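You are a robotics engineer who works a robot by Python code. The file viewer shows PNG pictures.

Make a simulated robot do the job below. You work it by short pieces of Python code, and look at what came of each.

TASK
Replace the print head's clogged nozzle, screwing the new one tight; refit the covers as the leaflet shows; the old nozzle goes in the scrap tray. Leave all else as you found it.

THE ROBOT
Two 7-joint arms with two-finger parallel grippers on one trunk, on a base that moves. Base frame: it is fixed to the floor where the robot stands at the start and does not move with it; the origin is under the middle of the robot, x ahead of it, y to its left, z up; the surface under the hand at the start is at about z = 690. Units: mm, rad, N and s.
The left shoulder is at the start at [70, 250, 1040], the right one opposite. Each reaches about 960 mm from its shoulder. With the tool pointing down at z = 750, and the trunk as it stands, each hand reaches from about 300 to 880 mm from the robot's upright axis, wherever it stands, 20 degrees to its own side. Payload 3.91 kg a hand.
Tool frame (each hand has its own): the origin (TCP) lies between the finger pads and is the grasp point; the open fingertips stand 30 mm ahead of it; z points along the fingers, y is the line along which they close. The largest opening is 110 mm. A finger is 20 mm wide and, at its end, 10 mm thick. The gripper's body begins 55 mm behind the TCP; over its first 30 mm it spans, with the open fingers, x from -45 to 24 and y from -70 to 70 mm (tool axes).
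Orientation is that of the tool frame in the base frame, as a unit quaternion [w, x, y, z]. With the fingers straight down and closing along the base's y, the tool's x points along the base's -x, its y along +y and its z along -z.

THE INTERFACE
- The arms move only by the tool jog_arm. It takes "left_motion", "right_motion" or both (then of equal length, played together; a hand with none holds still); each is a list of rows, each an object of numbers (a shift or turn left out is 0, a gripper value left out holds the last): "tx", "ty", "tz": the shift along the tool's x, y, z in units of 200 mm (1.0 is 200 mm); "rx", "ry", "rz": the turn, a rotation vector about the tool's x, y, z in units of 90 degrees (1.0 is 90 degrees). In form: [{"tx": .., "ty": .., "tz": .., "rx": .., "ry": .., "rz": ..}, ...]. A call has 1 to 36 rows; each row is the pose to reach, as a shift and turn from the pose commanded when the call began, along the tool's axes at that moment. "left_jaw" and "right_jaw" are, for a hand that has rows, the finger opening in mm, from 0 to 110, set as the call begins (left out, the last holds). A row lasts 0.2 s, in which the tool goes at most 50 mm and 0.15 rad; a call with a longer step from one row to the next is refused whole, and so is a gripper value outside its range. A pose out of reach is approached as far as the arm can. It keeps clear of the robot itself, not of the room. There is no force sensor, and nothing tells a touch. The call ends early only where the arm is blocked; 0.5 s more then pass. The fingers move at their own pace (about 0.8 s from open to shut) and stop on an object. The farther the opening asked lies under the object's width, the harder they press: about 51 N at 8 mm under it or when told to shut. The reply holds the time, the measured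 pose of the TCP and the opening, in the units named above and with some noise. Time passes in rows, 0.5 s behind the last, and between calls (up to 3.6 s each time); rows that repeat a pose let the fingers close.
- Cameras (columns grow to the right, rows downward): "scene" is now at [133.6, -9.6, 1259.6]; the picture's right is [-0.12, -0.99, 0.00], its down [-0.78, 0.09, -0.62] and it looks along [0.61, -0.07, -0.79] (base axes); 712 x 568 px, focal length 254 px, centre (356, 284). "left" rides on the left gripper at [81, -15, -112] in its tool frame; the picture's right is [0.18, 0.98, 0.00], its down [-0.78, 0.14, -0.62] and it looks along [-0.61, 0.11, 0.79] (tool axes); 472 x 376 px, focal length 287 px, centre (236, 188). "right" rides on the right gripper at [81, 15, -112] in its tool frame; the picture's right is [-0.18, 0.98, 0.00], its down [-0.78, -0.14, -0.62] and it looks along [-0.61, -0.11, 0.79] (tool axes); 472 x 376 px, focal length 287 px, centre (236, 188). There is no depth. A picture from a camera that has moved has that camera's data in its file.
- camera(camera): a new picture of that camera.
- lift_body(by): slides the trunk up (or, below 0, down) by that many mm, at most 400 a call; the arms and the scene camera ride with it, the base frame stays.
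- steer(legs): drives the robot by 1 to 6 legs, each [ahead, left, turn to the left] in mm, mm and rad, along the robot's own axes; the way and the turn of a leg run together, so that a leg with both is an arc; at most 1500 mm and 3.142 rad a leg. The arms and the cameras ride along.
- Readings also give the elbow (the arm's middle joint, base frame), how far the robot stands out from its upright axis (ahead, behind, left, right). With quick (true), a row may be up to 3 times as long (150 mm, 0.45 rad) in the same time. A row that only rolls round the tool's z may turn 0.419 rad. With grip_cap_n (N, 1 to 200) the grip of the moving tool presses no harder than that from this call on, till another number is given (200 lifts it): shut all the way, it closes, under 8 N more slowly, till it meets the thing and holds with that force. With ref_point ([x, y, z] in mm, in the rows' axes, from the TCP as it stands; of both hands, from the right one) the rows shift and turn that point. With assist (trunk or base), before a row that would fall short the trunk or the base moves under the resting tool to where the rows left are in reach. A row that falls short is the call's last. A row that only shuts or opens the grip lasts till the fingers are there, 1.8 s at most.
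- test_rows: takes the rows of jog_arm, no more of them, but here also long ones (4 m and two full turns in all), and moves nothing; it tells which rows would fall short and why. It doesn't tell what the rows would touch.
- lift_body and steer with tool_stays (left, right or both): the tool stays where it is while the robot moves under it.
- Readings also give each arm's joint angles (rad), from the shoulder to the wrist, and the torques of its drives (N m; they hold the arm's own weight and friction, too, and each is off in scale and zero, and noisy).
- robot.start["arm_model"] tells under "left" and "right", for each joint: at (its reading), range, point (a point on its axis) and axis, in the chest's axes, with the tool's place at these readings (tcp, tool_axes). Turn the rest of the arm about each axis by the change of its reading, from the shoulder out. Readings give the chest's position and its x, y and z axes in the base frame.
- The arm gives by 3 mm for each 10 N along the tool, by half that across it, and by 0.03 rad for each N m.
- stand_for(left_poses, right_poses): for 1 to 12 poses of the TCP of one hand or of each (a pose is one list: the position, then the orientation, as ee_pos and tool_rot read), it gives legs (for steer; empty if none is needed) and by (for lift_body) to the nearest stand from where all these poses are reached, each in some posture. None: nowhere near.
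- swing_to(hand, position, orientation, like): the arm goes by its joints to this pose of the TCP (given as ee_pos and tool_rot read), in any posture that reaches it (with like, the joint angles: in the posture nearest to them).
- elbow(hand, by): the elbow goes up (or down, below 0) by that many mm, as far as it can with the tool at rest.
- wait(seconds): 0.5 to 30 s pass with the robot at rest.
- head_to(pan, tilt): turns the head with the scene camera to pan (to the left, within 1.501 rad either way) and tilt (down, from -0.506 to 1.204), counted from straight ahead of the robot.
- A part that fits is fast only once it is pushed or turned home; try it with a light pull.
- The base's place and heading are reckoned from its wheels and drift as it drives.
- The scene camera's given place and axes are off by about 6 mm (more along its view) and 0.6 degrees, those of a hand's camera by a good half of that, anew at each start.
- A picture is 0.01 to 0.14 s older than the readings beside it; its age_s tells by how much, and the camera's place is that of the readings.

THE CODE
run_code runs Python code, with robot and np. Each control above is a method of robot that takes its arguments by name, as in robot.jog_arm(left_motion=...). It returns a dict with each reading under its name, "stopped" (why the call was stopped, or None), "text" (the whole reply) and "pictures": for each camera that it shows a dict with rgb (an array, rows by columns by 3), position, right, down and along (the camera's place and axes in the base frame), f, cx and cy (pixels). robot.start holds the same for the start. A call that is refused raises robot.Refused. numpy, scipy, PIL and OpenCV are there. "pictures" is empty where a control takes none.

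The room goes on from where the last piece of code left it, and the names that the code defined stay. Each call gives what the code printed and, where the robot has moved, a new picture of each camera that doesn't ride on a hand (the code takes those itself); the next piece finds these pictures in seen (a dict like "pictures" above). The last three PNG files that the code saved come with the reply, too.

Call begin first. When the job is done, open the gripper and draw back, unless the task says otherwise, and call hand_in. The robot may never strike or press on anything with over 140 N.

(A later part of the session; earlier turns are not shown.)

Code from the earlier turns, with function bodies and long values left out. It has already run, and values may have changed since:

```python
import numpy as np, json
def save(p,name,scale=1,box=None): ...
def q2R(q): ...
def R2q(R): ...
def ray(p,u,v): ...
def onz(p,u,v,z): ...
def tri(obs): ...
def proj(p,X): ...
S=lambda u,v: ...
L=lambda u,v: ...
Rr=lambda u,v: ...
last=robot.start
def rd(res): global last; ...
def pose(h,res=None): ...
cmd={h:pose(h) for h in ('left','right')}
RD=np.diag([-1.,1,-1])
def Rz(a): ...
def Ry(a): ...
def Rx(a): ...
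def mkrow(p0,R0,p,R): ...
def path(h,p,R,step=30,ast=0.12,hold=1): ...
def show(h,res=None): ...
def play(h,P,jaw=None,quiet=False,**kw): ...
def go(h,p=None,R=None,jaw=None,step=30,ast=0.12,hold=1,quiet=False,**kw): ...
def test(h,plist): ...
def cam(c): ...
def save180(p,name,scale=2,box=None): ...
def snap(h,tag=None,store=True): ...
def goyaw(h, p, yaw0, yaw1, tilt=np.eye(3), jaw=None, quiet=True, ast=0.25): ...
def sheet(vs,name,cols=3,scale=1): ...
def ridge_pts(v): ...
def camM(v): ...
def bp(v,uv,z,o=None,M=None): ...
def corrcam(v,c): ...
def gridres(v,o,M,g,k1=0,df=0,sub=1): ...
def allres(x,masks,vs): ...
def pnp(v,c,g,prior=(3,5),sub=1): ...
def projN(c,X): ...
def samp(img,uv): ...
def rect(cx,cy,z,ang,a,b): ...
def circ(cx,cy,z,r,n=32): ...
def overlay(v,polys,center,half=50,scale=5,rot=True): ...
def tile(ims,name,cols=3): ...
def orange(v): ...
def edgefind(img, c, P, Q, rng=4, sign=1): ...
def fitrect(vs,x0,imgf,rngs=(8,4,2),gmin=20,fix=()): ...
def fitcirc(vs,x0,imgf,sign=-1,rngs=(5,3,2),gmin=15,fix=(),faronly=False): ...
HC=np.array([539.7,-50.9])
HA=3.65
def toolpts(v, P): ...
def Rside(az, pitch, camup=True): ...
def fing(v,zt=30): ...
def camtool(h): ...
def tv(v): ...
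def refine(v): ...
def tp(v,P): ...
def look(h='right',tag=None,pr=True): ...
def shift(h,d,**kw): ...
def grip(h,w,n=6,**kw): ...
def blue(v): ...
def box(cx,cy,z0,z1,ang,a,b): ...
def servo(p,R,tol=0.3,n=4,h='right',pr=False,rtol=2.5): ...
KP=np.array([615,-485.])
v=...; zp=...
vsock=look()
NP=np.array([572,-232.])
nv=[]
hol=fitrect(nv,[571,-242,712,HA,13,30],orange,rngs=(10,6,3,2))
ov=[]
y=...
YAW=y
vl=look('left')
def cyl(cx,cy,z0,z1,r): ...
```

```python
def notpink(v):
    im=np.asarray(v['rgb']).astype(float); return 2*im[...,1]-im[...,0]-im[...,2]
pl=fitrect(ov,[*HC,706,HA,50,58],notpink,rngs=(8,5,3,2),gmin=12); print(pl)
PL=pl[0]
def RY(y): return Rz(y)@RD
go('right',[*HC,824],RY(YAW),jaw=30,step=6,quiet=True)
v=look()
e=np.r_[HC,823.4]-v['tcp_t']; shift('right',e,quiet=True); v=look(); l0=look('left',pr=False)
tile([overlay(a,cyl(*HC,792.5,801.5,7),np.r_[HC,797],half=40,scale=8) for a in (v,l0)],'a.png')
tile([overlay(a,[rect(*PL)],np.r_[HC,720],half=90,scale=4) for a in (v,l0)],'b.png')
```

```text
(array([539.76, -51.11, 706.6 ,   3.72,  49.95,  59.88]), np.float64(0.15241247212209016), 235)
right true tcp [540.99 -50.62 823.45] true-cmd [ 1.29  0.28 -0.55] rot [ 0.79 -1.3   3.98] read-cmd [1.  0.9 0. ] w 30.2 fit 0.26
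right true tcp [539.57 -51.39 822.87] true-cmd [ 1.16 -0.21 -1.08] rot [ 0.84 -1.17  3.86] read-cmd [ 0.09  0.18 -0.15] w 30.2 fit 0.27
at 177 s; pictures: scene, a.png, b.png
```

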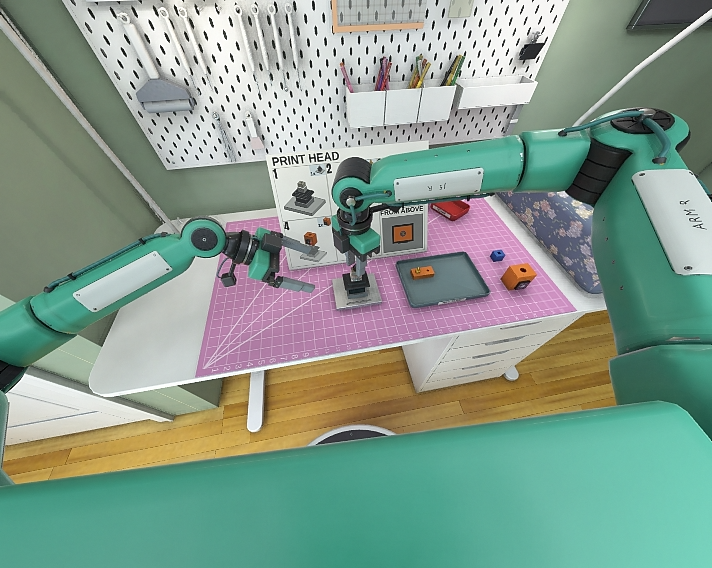

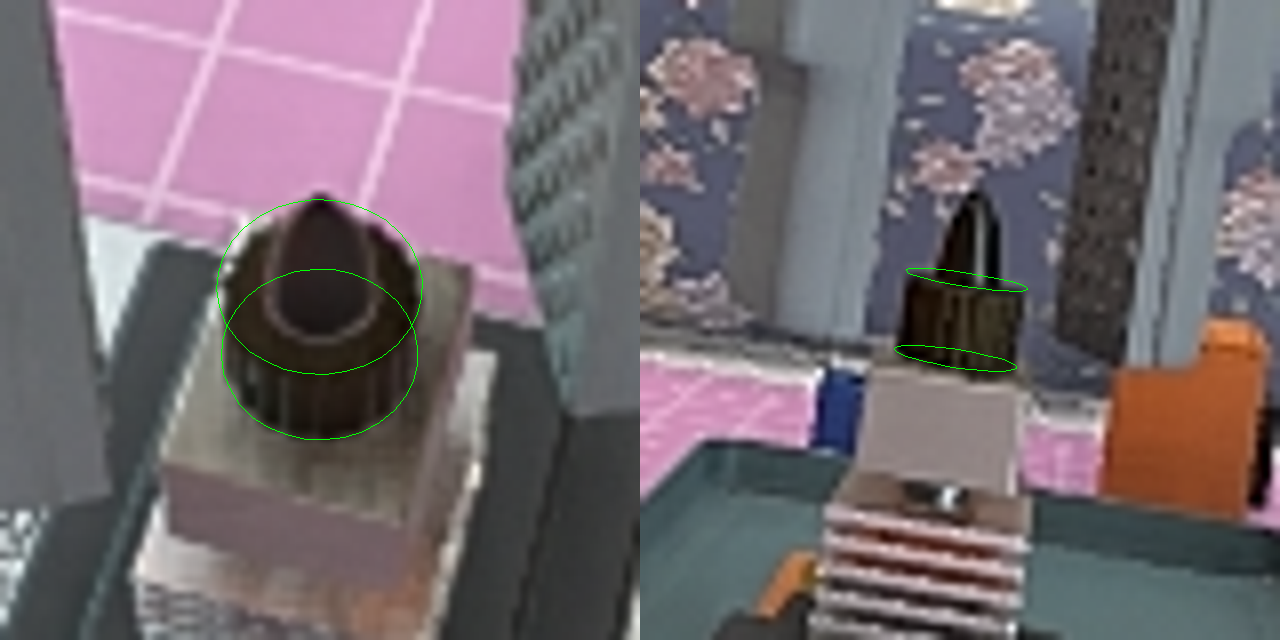

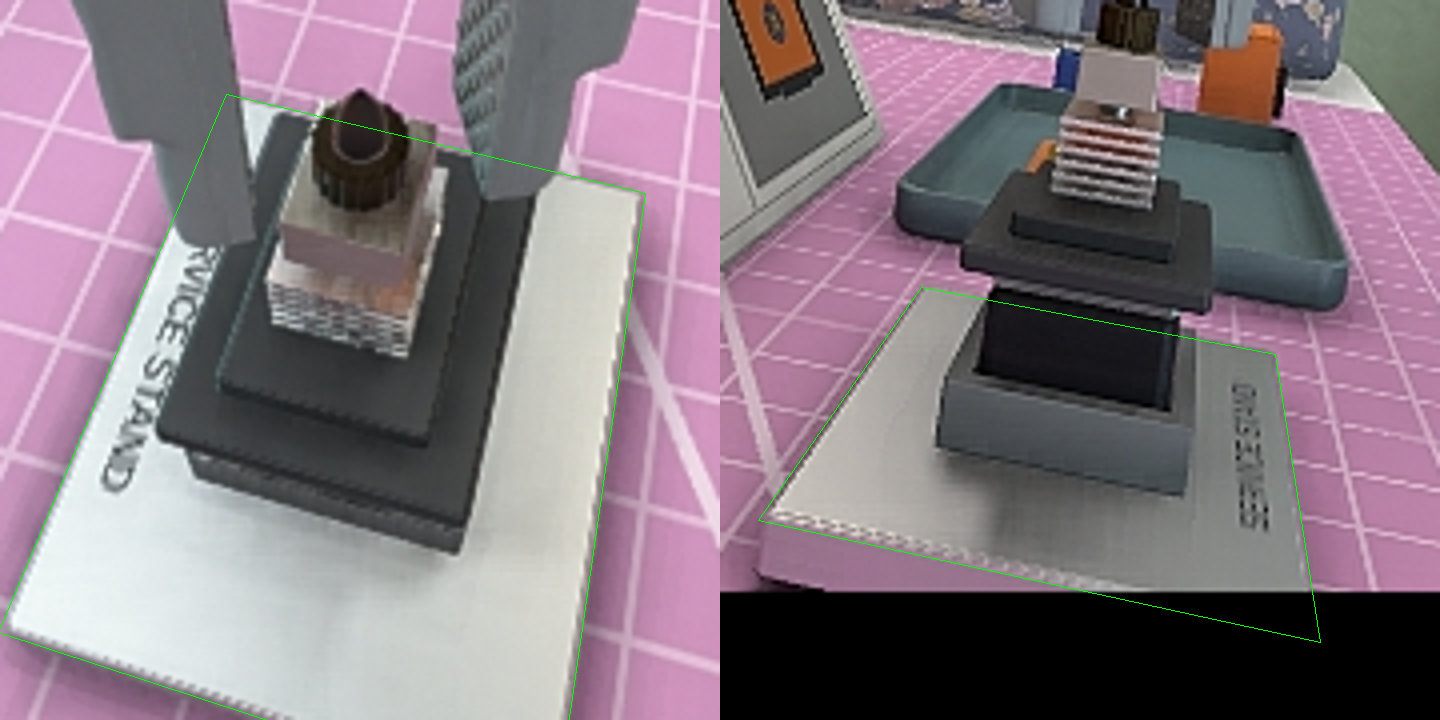

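```python
shift('right',[0.2,0.3,0.2],quiet=True)
grip('right',0,grip_cap_n=200)
v0=look()
def turn(dy,dz=0,rate=5,dxy=(0,0),hold=1):
    global YAW
    p0=cmd['right'][0]; n=max(1,int(np.ceil(abs(dy)/rate)))
    P=[(p0+np.array([dxy[0],dxy[1],dz])*i/n,RY(YAW+dy*i/n)) for i in range(1,n+1)]
    # chunks small enough that each rotation vector stays under 180 degrees
    m=max(1,min(34,int(150/ (abs(dy)/n+1e-9))))
    while P:
        ch,P=P[:m],P[m:]
        res=play('right',ch+([ch[-1]]*hold if not P else []),quiet=True)
        if res['stopped']: break
    R=cmd['right'][1]@RD.T; a=np.degrees(np.arctan2(R[1,0],R[0,0])); YAW=YAW+dy+((a-(YAW+dy)+180)%360-180)
    print('yaw',round(YAW,1),'q7',last['right_joint angles'][6],'tau',last['right_joint torques'],'w',last['right_width'])
turn(15,rate=3)
v1=look(); l1=look('left',pr=False)
tile([overlay(a,[],np.r_[HC,797],half=40,scale=8) for a in (v0,v1)],'a.png')
tile([overlay(a,[rect(*PL)],np.r_[HC,735],half=90,scale=4) for a in (v1,l1)],'b.png')
```

```text
right pos [538.2 -50.5 823.8] err [-0.41  0.38 -0.35] rerr(mrad) [-0.73  2.73  4.44] w 11.6 stop None 
   q [1.712, 0.436, -1.799, 1.815, -1.489, 1.379, 2.4] tau [27.11, 1.22, 10.67, -1.08, -0.06, 0.03, 0.01]
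right true tcp [539.21 -50.94 822.93] true-cmd [ 0.6  -0.06 -1.22] rot [-0.23 -0.16  3.87] read-cmd [-0.41  0.38 -0.35] w 11.6 fit 0.26
yaw -225.0 q7 2.147 tau [28.27, 0.76, 11.25, -0.37, 0.37, 0.67, -0.07] w 11.7
right true tcp [539.51 -50.79 823.09] true-cmd [ 0.9   0.08 -1.06] rot [ 4.81 -0.1  -5.41] read-cmd [-0.11  0.48 -0.25] w 11.6 fit 0.24
at 182 s; pictures: scene, a.png, b.png
```

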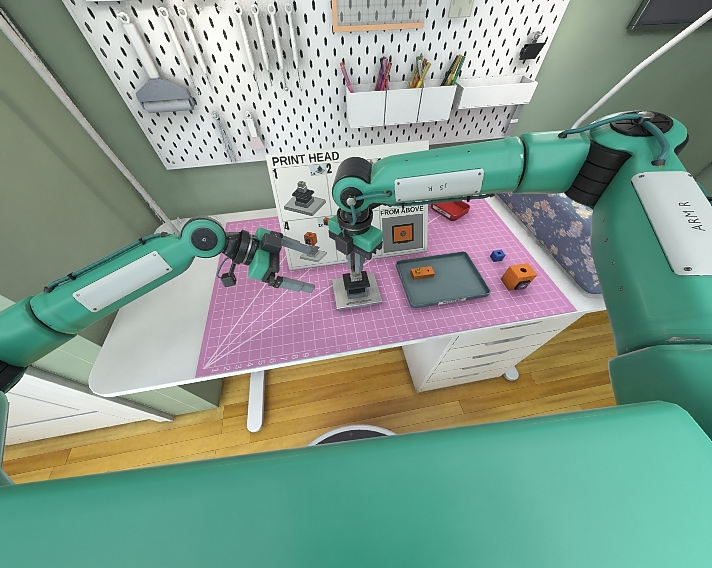

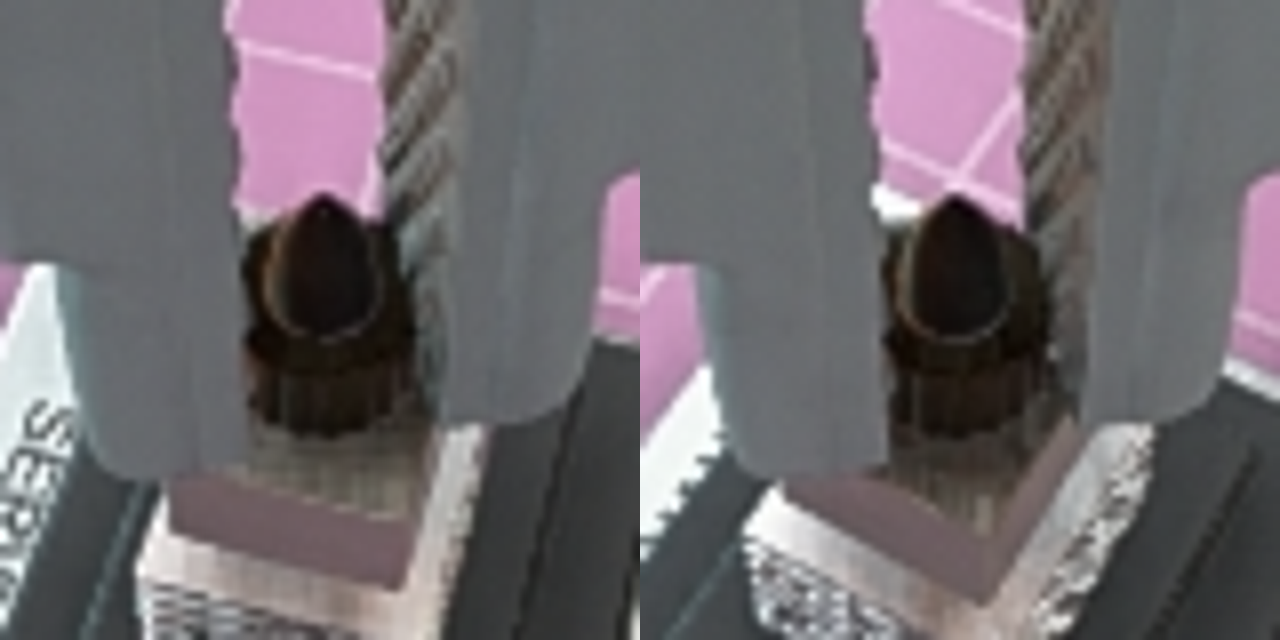

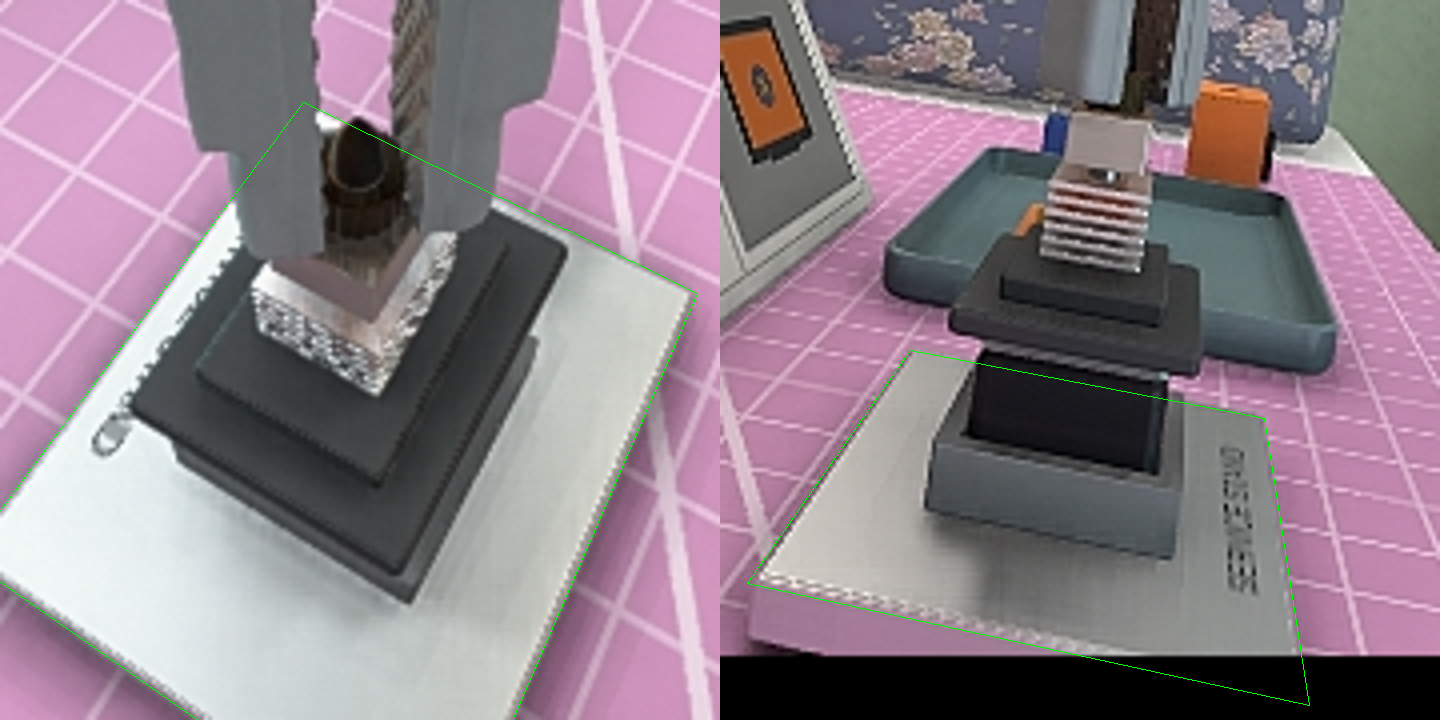

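```python
us=[]
for i in range(6):
    turn(45,dz=0.3,rate=5,dxy=(0.15,0))
    v=look(); us.append(v)
l1=look('left',pr=False)
tile([overlay(a,[],np.r_[HC,797],half=30,scale=8) for a in us],'a.png')
tile([overlay(a,[rect(*PL)],np.r_[HC,735],half=90,scale=4) for a in (v,l1)],'b.png')
```

```text
yaw -180.0 q7 1.36 tau [27.0, 0.07, 10.17, -0.16, 0.13, 0.24, 0.08] w 11.6
right true tcp [539.28 -51.28 823.4 ] true-cmd [ 0.52 -0.4  -1.05] rot [ 1.7  -0.43 -1.29] read-cmd [-0.66 -0.12 -0.35] w 11.7 fit 0.23
yaw -135.0 q7 0.576 tau [28.09, 0.18, 12.18, -0.15, 0.22, -0.38, 0.03] w 11.7
right true tcp [539.47 -51.52 823.54] true-cmd [ 0.56 -0.64 -1.21] rot [-2.34 -3.28 -0.46] read-cmd [-0.61 -1.52 -0.65] w 11.6 fit 0.24
yaw -90.0 q7 -0.213 tau [27.29, -0.8, 11.33, 0.2, 0.32, -0.46, 0.11] w 11.6
right true tcp [539.3  -51.06 823.41] true-cmd [ 0.24 -0.18 -1.64] rot [-6.24 -0.35  2.97] read-cmd [-0.66 -1.42 -0.85] w 11.6 fit 0.24
yaw -45.0 q7 -1.0 tau [27.54, -0.92, 11.63, 0.55, 0.59, 0.15, 0.07] w 11.6
right true tcp [540.08 -50.73 823.67] true-cmd [ 0.87  0.14 -1.68] rot [-3.1  -3.53  3.16] read-cmd [-0.21 -0.52 -0.85] w 11.6 fit 0.24
yaw 0.0 q7 -1.777 tau [27.75, -0.36, 11.2, 0.98, 0.74, 0.33, 0.06] w 11.7
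right true tcp [540.09 -50.52 824.01] true-cmd [ 0.73  0.36 -1.64] rot [-0.92 -2.92 -3.38] read-cmd [ 0.14 -0.12 -1.85] w 11.6 fit 0.24
yaw 45.0 q7 -2.566 tau [28.1, -0.76, 12.14, 0.02, 0.38, 0.02, 0.13] w 11.6
right true tcp [539.87 -50.82 824.08] true-cmd [ 0.36  0.06 -1.87] rot [-1.75 -4.45 -2.84] read-cmd [ 0.09 -0.12 -1.95] w 11.6 fit 0.25
at 198 s; pictures: scene, a.png, b.png
```

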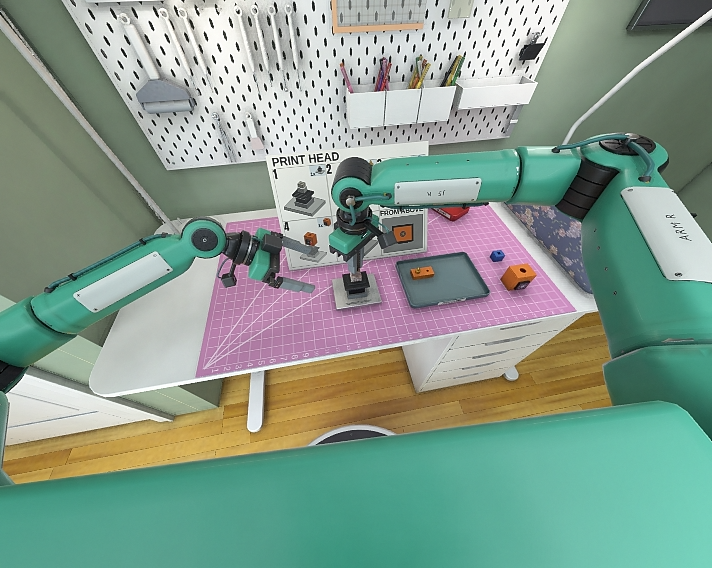

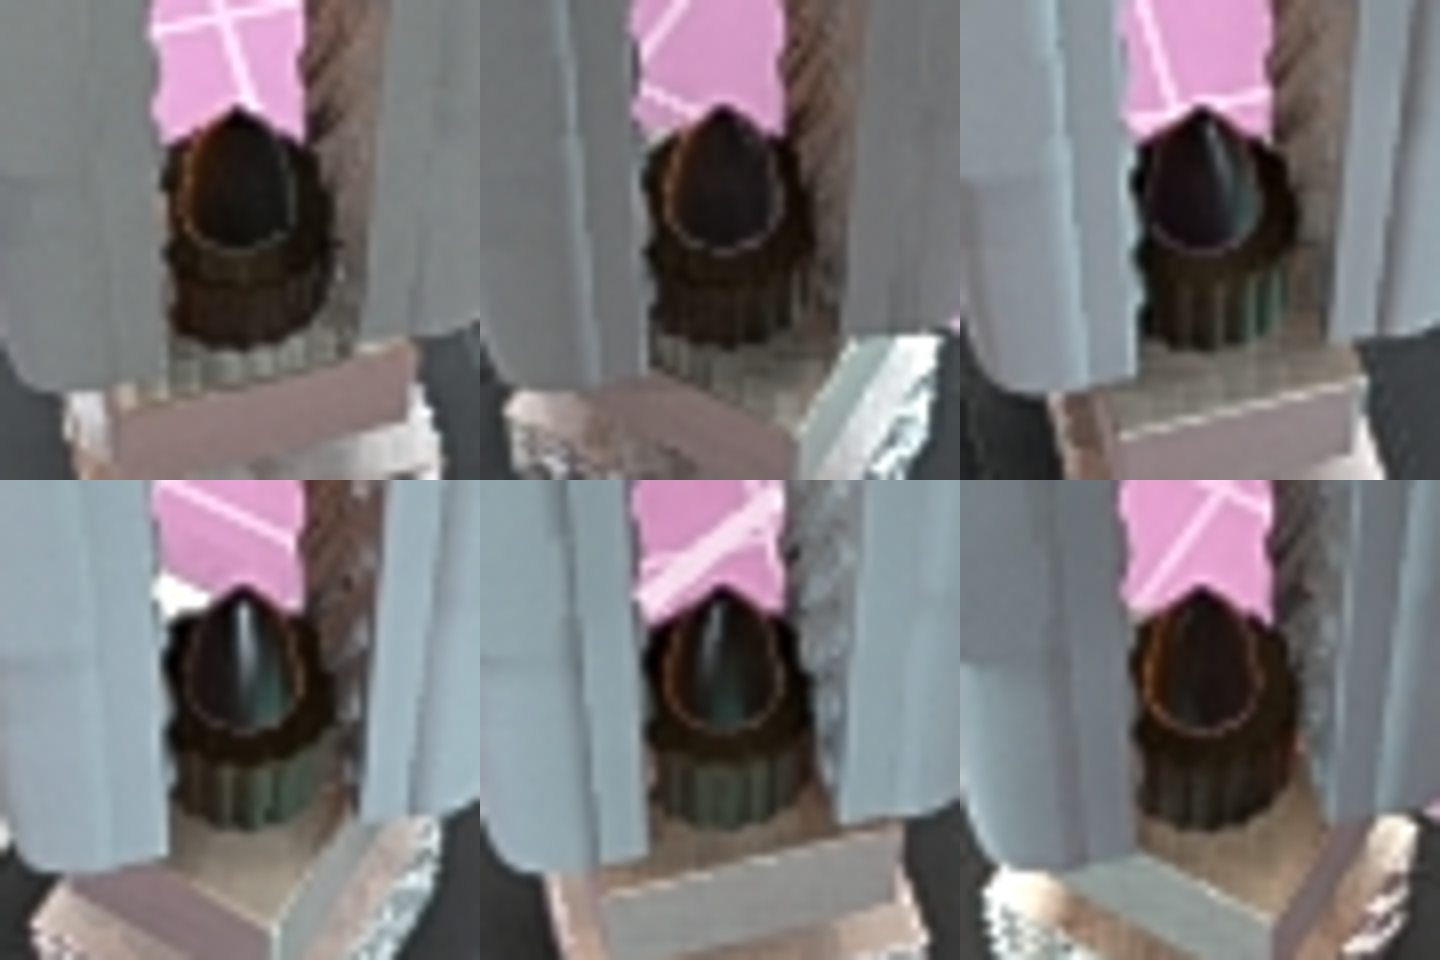

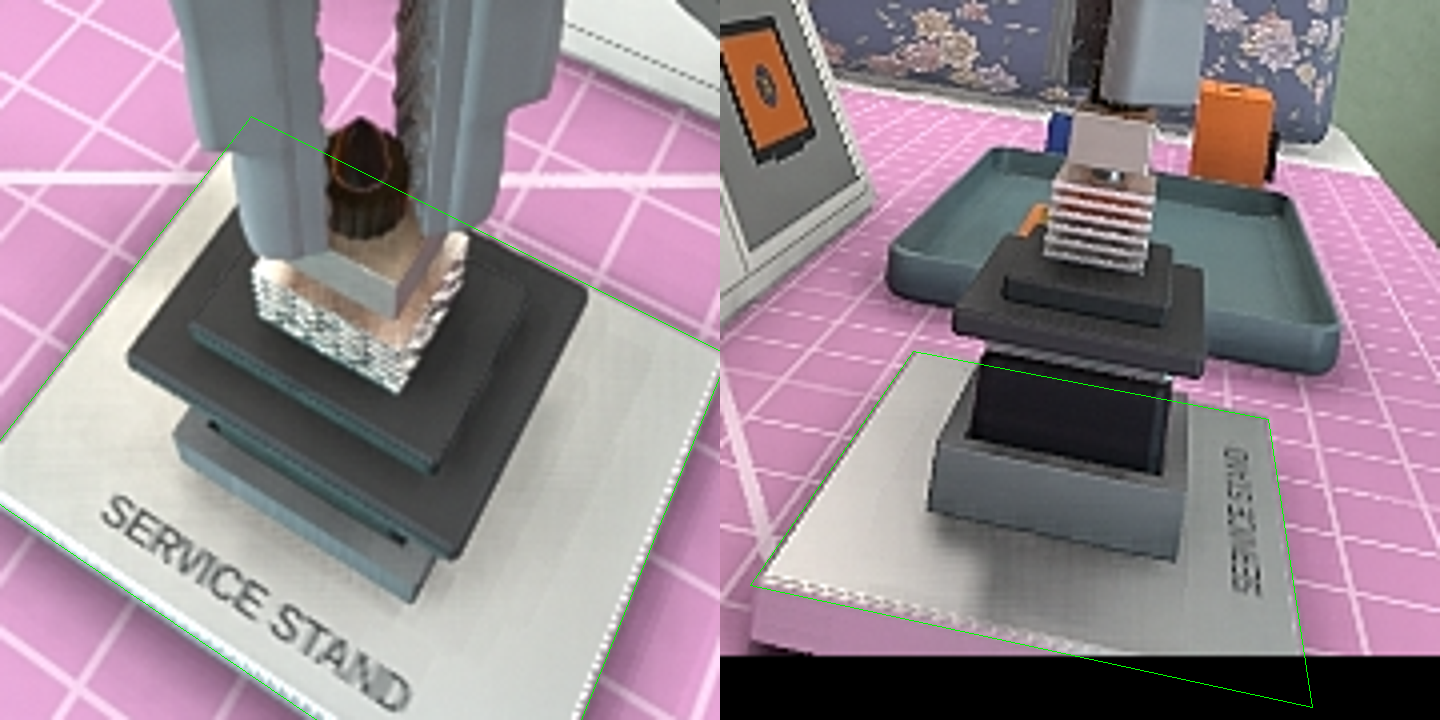

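```python
shift('right',[0,0,1.2],quiet=True); v=look(); print(last['right_joint torques'])
```

```text
right true tcp [539.91 -50.81 824.11] true-cmd [ 0.4   0.07 -3.04] rot [-1.94 -3.6  -3.09] read-cmd [ 0.09 -0.12 -3.15] w 11.6 fit 0.25
[30.19, 0.16, 12.92, 0.04, 0.26, -0.17, 0.14]
at 199 s; pictures: scene
```

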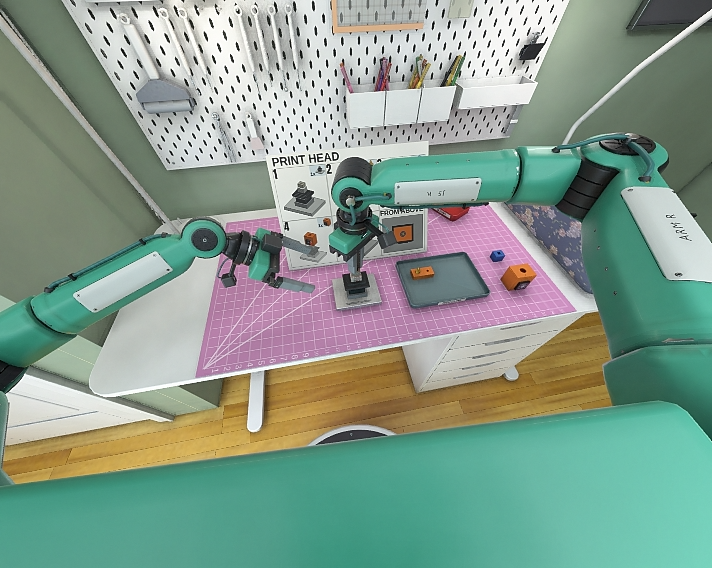

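```python
go('right',[539.4,-50.9,824.7],None,quiet=True)
grip('right',30,n=4)
turn(-285,rate=14,dxy=(-0.7,0)); v=look()
e=np.r_[HC,824.1]-v['tcp_t']; 
if np.abs(e).max()>0.6: shift('right',e*0.8,quiet=True); v=look()
grip('right',0); v=look()
shift('right',[0,0,0.8],quiet=True)
us=[]
for i in range(6):
    turn(45,dz=0.2,rate=5,dxy=(0.12,0))
    v=look(); us.append(v)
    if v['tcp_t'][2]-cmd['right'][0][2]>-0.6: break
l1=look('left',pr=False)
tile([overlay(a,[],np.r_[HC,797],half=30,scale=8) for a in us],'a.png')
tile([overlay(a,[rect(*PL)],np.r_[HC,735],half=90,scale=4) for a in (v,l1)],'b.png')
```

```text
right pos [540.4 -50.1 824.8] err [1.  0.8 0.1] rerr(mrad) [-2.61  1.08 -1.36] w 29.6 stop None 
   q [1.625, 0.449, -1.695, 1.813, -1.552, 1.461, -2.566] tau [27.21, 1.45, 10.08, 0.39, 0.14, 0.38, 0.15]
yaw -240.0 q7 2.407 tau [27.39, 0.79, 10.09, -0.5, 0.16, 0.41, 0.02] w 29.6
right true tcp [538.6  -51.69 824.32] true-cmd [-0.1  -0.79 -0.38] rot [2.41 0.46 0.45] read-cmd [-0.5 -1.   0.6] w 29.6 fit 0.26
right true tcp [539.65 -50.15 823.48] true-cmd [ 0.07  0.12 -1.05] rot [2.46 0.64 0.83] read-cmd [-0.28  1.57 -0.13] w 29.6 fit 0.27
right pos [539.1 -50.5 824.3] err [-0.48 -0.23 -0.23] rerr(mrad) [ 0.27  4.46 -0.03] w 12.3 stop None 
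   q [1.696, 0.438, -1.784, 1.812, -1.497, 1.389, 2.402] tau [28.12, 1.59, 10.22, -1.5, -0.38, 0.17, 0.07]
right true tcp [539.56 -50.74 823.59] true-cmd [-0.02 -0.47 -0.94] rot [1.48 2.61 0.8 ] read-cmd [-0.48 -0.23 -0.23] w 12.3 fit 0.26
yaw -195.0 q7 1.621 tau [29.12, 0.39, 12.02, -2.23, -0.52, -0.09, 0.0] w 12.3
right true tcp [539.3  -51.07 823.85] true-cmd [-0.4  -0.8  -1.67] rot [-1.71  0.99 -1.39] read-cmd [-1.   -0.63 -1.13] w 12.3 fit 0.22
yaw -150.0 q7 0.829 tau [27.91, 0.47, 12.82, -1.64, -0.56, -0.74, 0.05] w 12.3
right true tcp [539.5  -51.32 824.02] true-cmd [-0.32 -1.06 -1.7 ] rot [-2.    2.82  3.06] read-cmd [-0.92 -0.43 -0.83] w 12.3 fit 0.24
yaw -105.0 q7 0.049 tau [29.12, 1.08, 12.44, -1.32, -0.54, -0.68, 0.05] w 12.3
right true tcp [539.73 -51.19 824.04] true-cmd [-0.2  -0.92 -1.89] rot [-2.59  0.35 -1.89] read-cmd [-0.54 -0.83 -0.93] w 12.3 fit 0.24
yaw -60.0 q7 -0.74 tau [28.57, 0.51, 12.14, -0.73, 0.11, -0.07, 0.0] w 12.3
right true tcp [539.83 -50.82 824.09] true-cmd [-0.22 -0.55 -2.03] rot [-5.93 -3.68  3.91] read-cmd [-1.16 -0.83 -2.03] w 12.3 fit 0.26
yaw -15.0 q7 -1.524 tau [28.49, 0.06, 12.6, -0.11, 0.33, 0.02, 0.13] w 12.3
right true tcp [540.12 -50.91 824.38] true-cmd [-0.06 -0.64 -1.95] rot [-1.69 -3.15  1.9 ] read-cmd [-0.88 -0.33 -2.13] w 12.3 fit 0.26
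yaw 30.0 q7 -2.309 tau [29.5, -0.39, 12.97, -0.24, 0.16, 0.02, 0.04] w 12.3
right true tcp [540.14 -50.49 824.63] true-cmd [-0.15 -0.22 -1.9 ] rot [-1.53 -0.2   0.38] read-cmd [-1.5   0.07 -1.83] w 12.3 fit 0.22
at 227 s; pictures: scene, a.png, b.png
```

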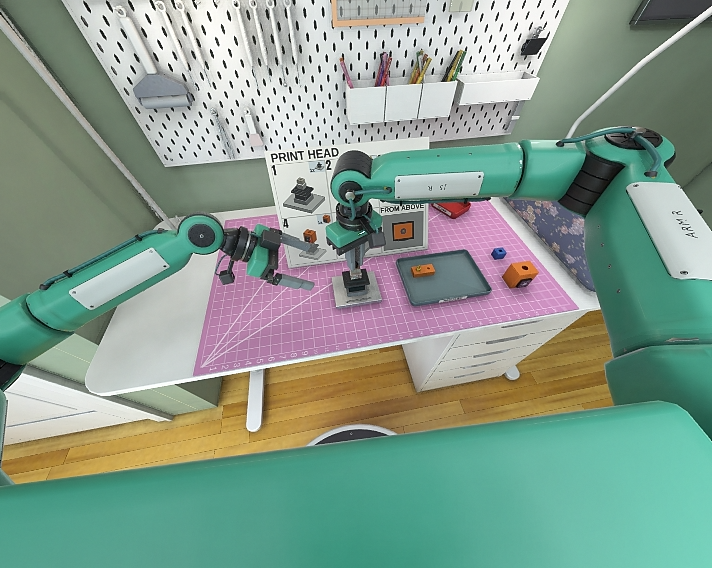

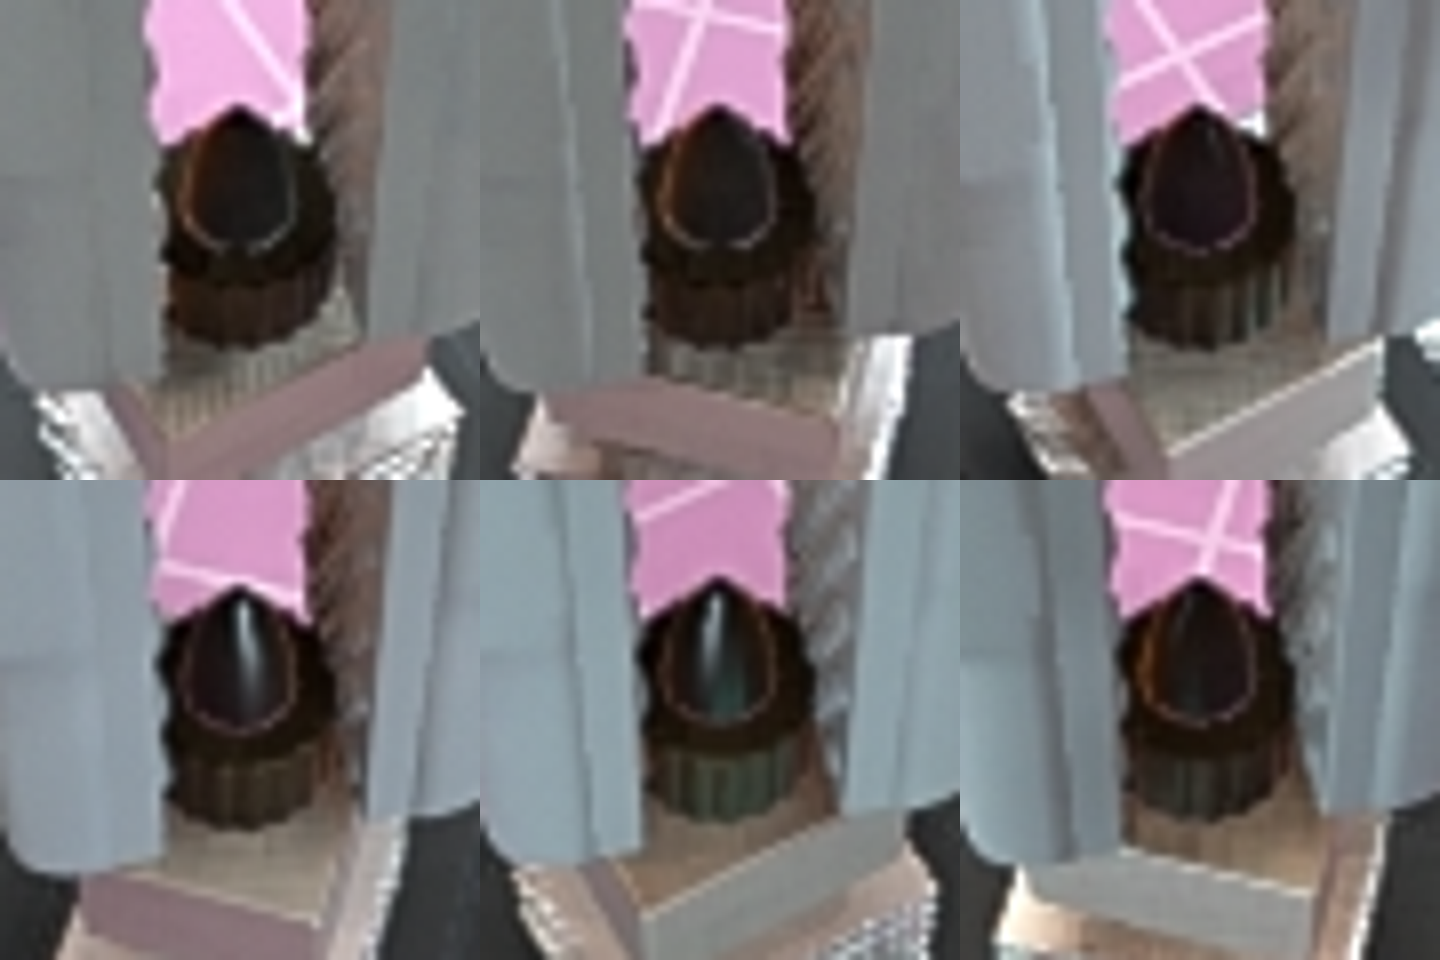

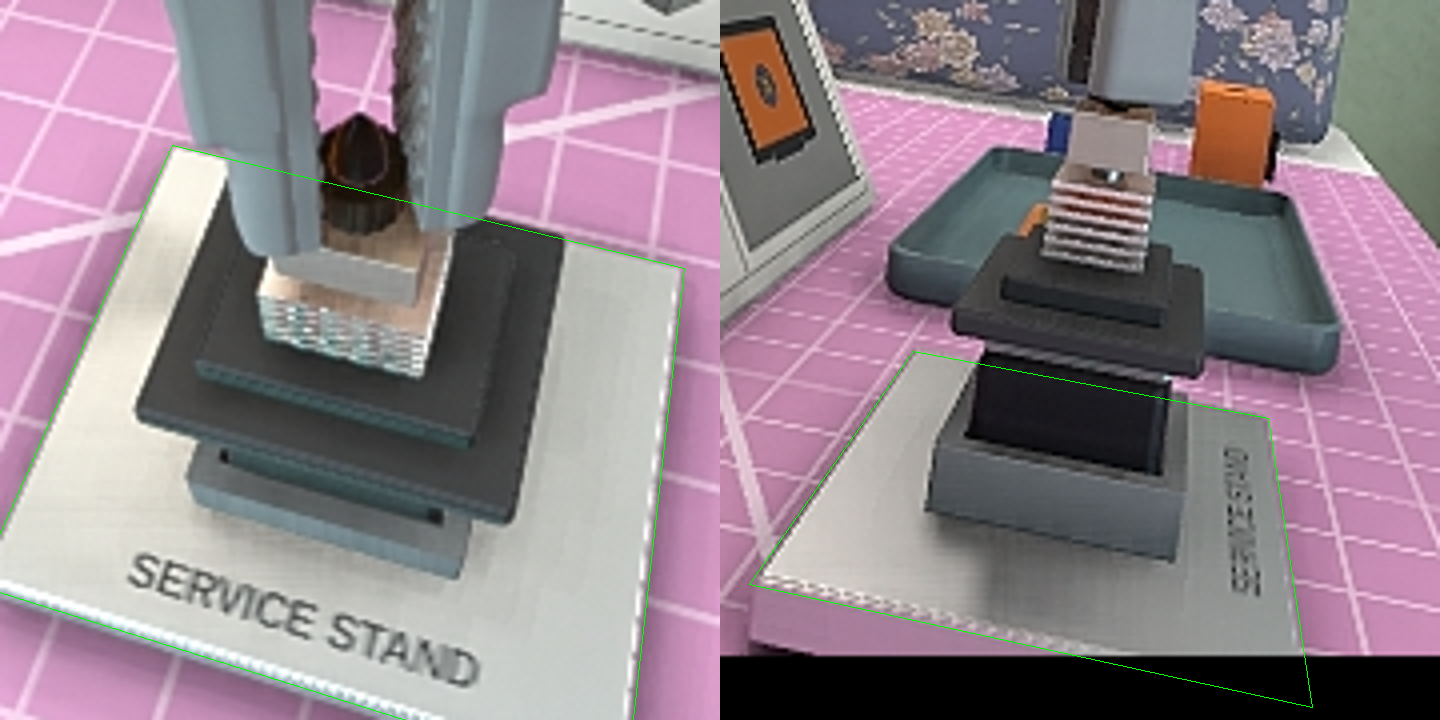

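```python
turn(25,dz=0.1,rate=5); v=look(); z0=v['tcp_t'][2]
shift('right',[0,0,1.0],quiet=True); v=look(); print(last['right_joint torques'])
TOT=580
if v['tcp_t'][2]-z0<0.4:
    go('right',[539.6,-50.8,z0+0.7],None,quiet=True)
    grip('right',30,n=4)
    turn(-295,rate=14,dxy=(-0.4,0.2)); v=look()
    e=np.r_[HC,z0+0.2]-v['tcp_t']
    if np.abs(e).max()>0.7: shift('right',e*0.6,quiet=True); v=look()
    grip('right',0); v=look()
    shift('right',[0,0,0.9],quiet=True)
    us=[]
    for i in range(6):
        turn(45,dz=0.2,rate=5,dxy=(0.08,0)); TOT+=45
        v=look(); us.append(v)
        if v['tcp_t'][2]-cmd['right'][0][2]>-0.7: break
    tile([overlay(a,[],np.r_[HC,797],half=30,scale=8) for a in us],'a.png')
print(TOT)
l1=look('left',pr=False)
tile([overlay(a,[rect(*PL)],np.r_[HC,735],half=90,scale=4) for a in (v,l1)],'b.png')
```

```text
yaw 55.0 q7 -2.751 tau [29.86, 1.12, 11.52, -1.14, -0.49, 0.32, -0.01] w 12.3
right true tcp [539.84 -50.57 824.51] true-cmd [-0.46 -0.31 -2.11] rot [ 0.94 -0.6   2.9 ] read-cmd [-1.7   0.27 -1.83] w 12.3 fit 0.26
right true tcp [539.8  -50.53 824.52] true-cmd [-0.5  -0.27 -3.1 ] rot [ 0.49 -1.99  1.01] read-cmd [-1.7   0.27 -2.83] w 12.3 fit 0.26
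[30.03, 1.97, 12.62, -0.39, 0.01, 0.57, 0.14]
right pos [538.5 -50.8 824.7] err [-1.1   0.   -0.51] rerr(mrad) [-0.92  1.77  3.15] w 30.6 stop None 
   q [1.655, 0.454, -1.696, 1.815, -1.522, 1.464, -2.747] tau [27.43, 0.25, 9.55, 0.05, 0.17, 0.33, 0.06]
yaw -240.0 q7 2.4 tau [26.89, 1.44, 10.1, -0.41, 0.21, 0.41, 0.08] w 30.6
right true tcp [538.87 -51.93 824.69] true-cmd [-0.33 -1.33 -0.52] rot [ 1.01 -2.56 -0.1 ] read-cmd [-0.9  -1.2  -0.51] w 30.6 fit 0.27
right true tcp [539.66 -50.81 824.02] true-cmd [-0.04 -0.83 -1.2 ] rot [ 0.72 -2.65  0.24] read-cmd [-2.    0.68  0.68] w 30.6 fit 0.27
right pos [537.5 -49.1 826. ] err [-2.2   0.88  0.78] rerr(mrad) [-1.   -1.73 -0.03] w 12.1 stop None 
   q [1.754, 0.433, -1.813, 1.815, -1.45, 1.374, 2.398] tau [27.24, 0.6, 10.2, -0.58, 0.14, 0.01, 0.18]
right true tcp [539.48 -50.55 824.13] true-cmd [-0.22 -0.57 -1.1 ] rot [-0.77 -1.98  0.26] read-cmd [-2.2   0.88  0.78] w 12.1 fit 0.28
yaw -195.0 q7 1.614 tau [30.12, 1.22, 13.29, -1.95, -0.35, 0.23, 0.05] w 12.1
right true tcp [539.43 -51.07 824.4 ] true-cmd [-0.35 -1.09 -1.93] rot [1.51 3.11 0.64] read-cmd [-1.38 -1.42 -0.82] w 12.1 fit 0.22
yaw -150.0 q7 0.827 tau [31.37, 0.39, 14.5, -0.27, 0.03, -0.25, 0.13] w 12.1
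right true tcp [540.02 -51.52 824.54] true-cmd [ 0.16 -1.54 -1.99] rot [-1.84  2.1  -0.24] read-cmd [-1.26 -2.12 -2.22] w 12.1 fit 0.24
yaw -105.0 q7 0.044 tau [31.58, 0.63, 14.65, -1.2, -0.11, -0.29, -0.01] w 12.1
right true tcp [540.26 -51.08 824.66] true-cmd [ 0.32 -1.1  -2.07] rot [-2.66  1.8   1.04] read-cmd [ 0.46 -2.22 -0.62] w 12.1 fit 0.24
yaw -60.0 q7 -0.735 tau [29.89, -0.08, 13.56, 0.11, 0.63, -0.31, 0.05] w 12.1
right true tcp [539.91 -50.66 824.57] true-cmd [-0.11 -0.68 -2.36] rot [-4.49 -7.27  1.53] read-cmd [ 0.38 -2.02 -0.92] w 12.1 fit 0.26
yaw -15.0 q7 -1.522 tau [29.21, 0.55, 12.61, 0.66, 0.84, 0.44, 0.09] w 12.1
right true tcp [540.07 -50.83 824.88] true-cmd [-0.03 -0.85 -2.24] rot [ 1.91 -6.12  3.84] read-cmd [-0.3  -0.72 -2.22] w 12.1 fit 0.26
yaw 30.0 q7 -2.307 tau [30.94, -0.38, 14.05, -0.14, 0.33, -0.01, 0.02] w 12.1
right true tcp [540.25 -50.33 825.12] true-cmd [ 0.07 -0.35 -2.2 ] rot [ 0.17  0.29 -1.4 ] read-cmd [ 0.52 -0.32 -2.42] w 12.1 fit 0.22
850
at 258 s; pictures: scene, a.png, b.png
```

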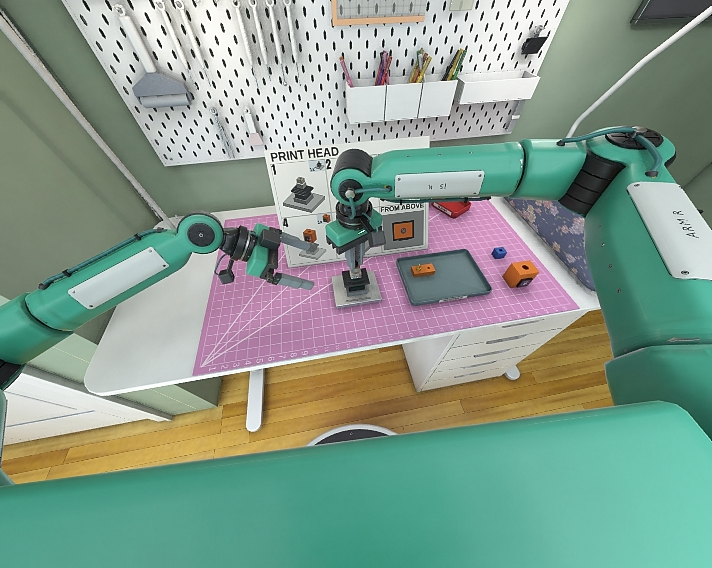

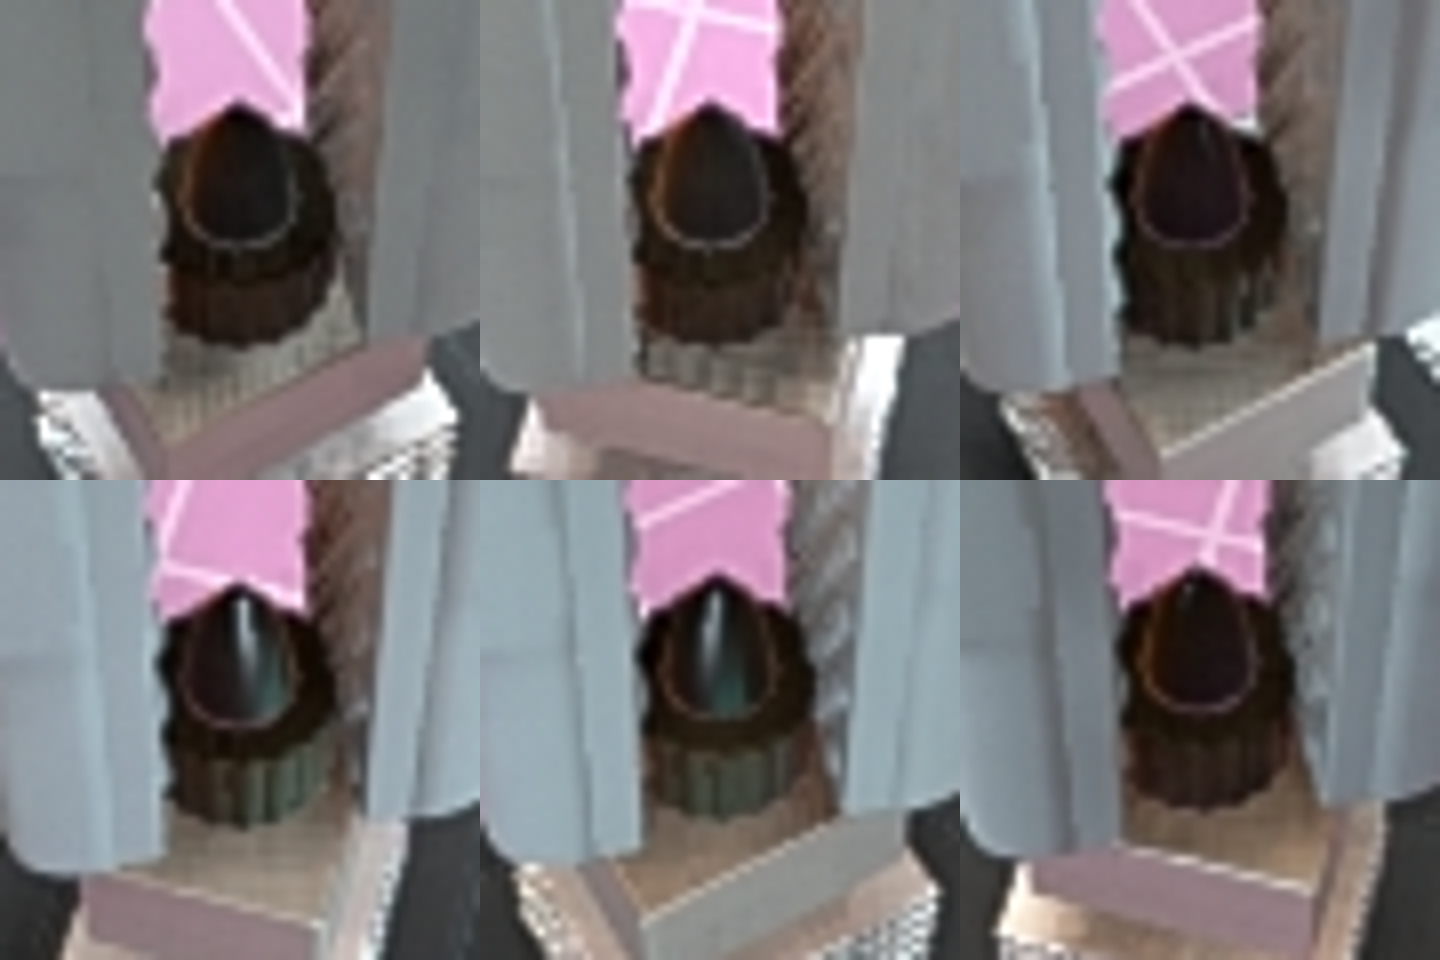

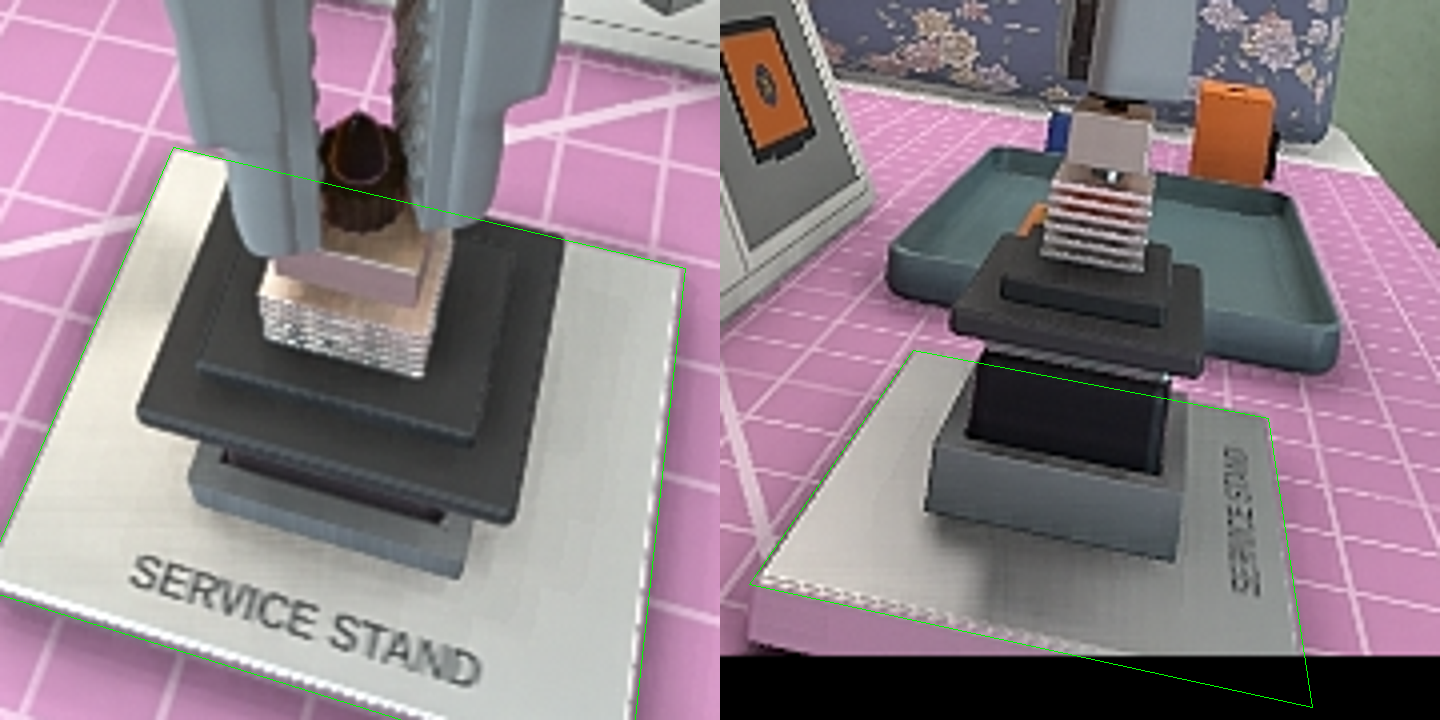

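```python
def stroke_off():
    global TOT,us,v
    turn(55-YAW,dz=0.1,rate=5); TOT+=25; v=look(); z0=v['tcp_t'][2]
    shift('right',[0,0,0.7],quiet=True); v=look(); print(last['right_joint torques'])
    if v['tcp_t'][2]-z0>0.35: print('free'); return
    go('right',[539.7,-50.7,z0+0.7],None,quiet=True)
    grip('right',30,n=4,quiet=True)
    turn(-295,rate=14,dxy=(-0.1,0.3),dz=0.3); v=look()
    grip('right',0,quiet=True); v=look()
    shift('right',[0,0,0.9],quiet=True)
    us=[]
    for i in range(6):
        turn(45,dz=0.17,rate=5,dxy=(0.03,-0.04)); TOT+=45
        v=look(); us.append(v)
        if v['tcp_t'][2]-cmd['right'][0][2]>-0.7: print('free?'); break
    tile([overlay(a,[],np.r_[HC,797],half=30,scale=8) for a in us],'a.png')
stroke_off()
print(TOT)
l1=look('left',pr=False)
tile([overlay(a,[rect(*PL)],np.r_[HC,735],half=90,scale=4) for a in (v,l1)],'b.png')
```

```text
yaw 55.0 q7 -2.747 tau [29.43, 2.3, 12.66, -0.23, 0.0, 0.68, 0.06] w 12.1
right true tcp [539.92 -50.46 825.02] true-cmd [-0.26 -0.48 -2.41] rot [ 4.23 -1.67  0.51] read-cmd [ 0.22 -0.22 -2.42] w 12.1 fit 0.26
right true tcp [539.94 -50.48 825.  ] true-cmd [-0.24 -0.5  -3.12] rot [ 4.34 -1.43 -0.01] read-cmd [ 0.22 -0.22 -3.12] w 12.1 fit 0.26
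[31.11, 1.98, 13.7, -0.14, 0.17, 0.65, 0.04]
yaw -240.0 q7 2.402 tau [26.42, 0.97, 9.94, -1.23, 0.18, 0.4, 0.04] w 30.4
right true tcp [539.45 -51.05 825.27] true-cmd [-0.15 -0.65 -0.74] rot [-0.81 -1.53  0.17] read-cmd [-0.5   0.8   0.18] w 30.4 fit 0.27
right true tcp [539.58 -51.22 825.34] true-cmd [-0.02 -0.82 -0.68] rot [-0.95 -2.07 -0.25] read-cmd [-0.4   0.5   0.28] w 11.6 fit 0.27
yaw -195.0 q7 1.616 tau [28.08, 0.53, 12.19, -0.38, 0.29, -0.06, 0.04] w 11.6
right true tcp [540.02 -51.34 825.8 ] true-cmd [ 0.39 -0.9  -1.29] rot [-0.77  1.57 -1.43] read-cmd [-0.53 -0.76 -1.59] w 11.6 fit 0.22
yaw -150.0 q7 0.829 tau [28.39, 1.73, 11.48, -0.18, 0.17, 0.45, 0.05] w 12.0
right true tcp [540.1  -50.81 825.98] true-cmd [ 0.44 -0.33 -1.28] rot [ 1.28 -0.77  1.63] read-cmd [-0.56 -0.62 -1.56] w 12.0 fit 0.24
yaw -105.0 q7 0.052 tau [27.62, 0.18, 12.08, 0.85, 0.63, -0.19, 0.03] w 12.0
right true tcp [539.71 -50.29 825.96] true-cmd [ 0.02  0.23 -1.46] rot [-2.33 -6.54  0.87] read-cmd [-0.69 -0.58 -1.63] w 12.0 fit 0.24
yaw -60.0 q7 -0.738 tau [28.0, 0.64, 12.04, -0.42, 0.14, -0.25, 0.05] w 12.0
right true tcp [539.41 -50.04 826.02] true-cmd [-0.31  0.52 -1.58] rot [-2.2  -7.24  3.15] read-cmd [-0.62 -0.54 -1.7 ] w 12.0 fit 0.26
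yaw -15.0 q7 -1.522 tau [27.99, -0.66, 11.94, -0.59, 0.13, -0.1, 0.06] w 12.0
right true tcp [539.46 -50.61 826.35] true-cmd [-0.29 -0.01 -1.42] rot [ 1.43 -2.56 -0.05] read-cmd [ 0.05 -0.1  -1.27] w 12.0 fit 0.26
yaw 30.0 q7 -2.304 tau [27.85, 2.0, 11.44, -0.07, 0.22, 0.59, 0.05] w 12.0
right true tcp [539.46 -50.9  826.57] true-cmd [-0.32 -0.26 -1.37] rot [ 4.74 -1.54 -4.08] read-cmd [-0.08 -0.16 -1.34] w 12.0 fit 0.22
1145
at 288 s; pictures: scene, a.png, b.png
```

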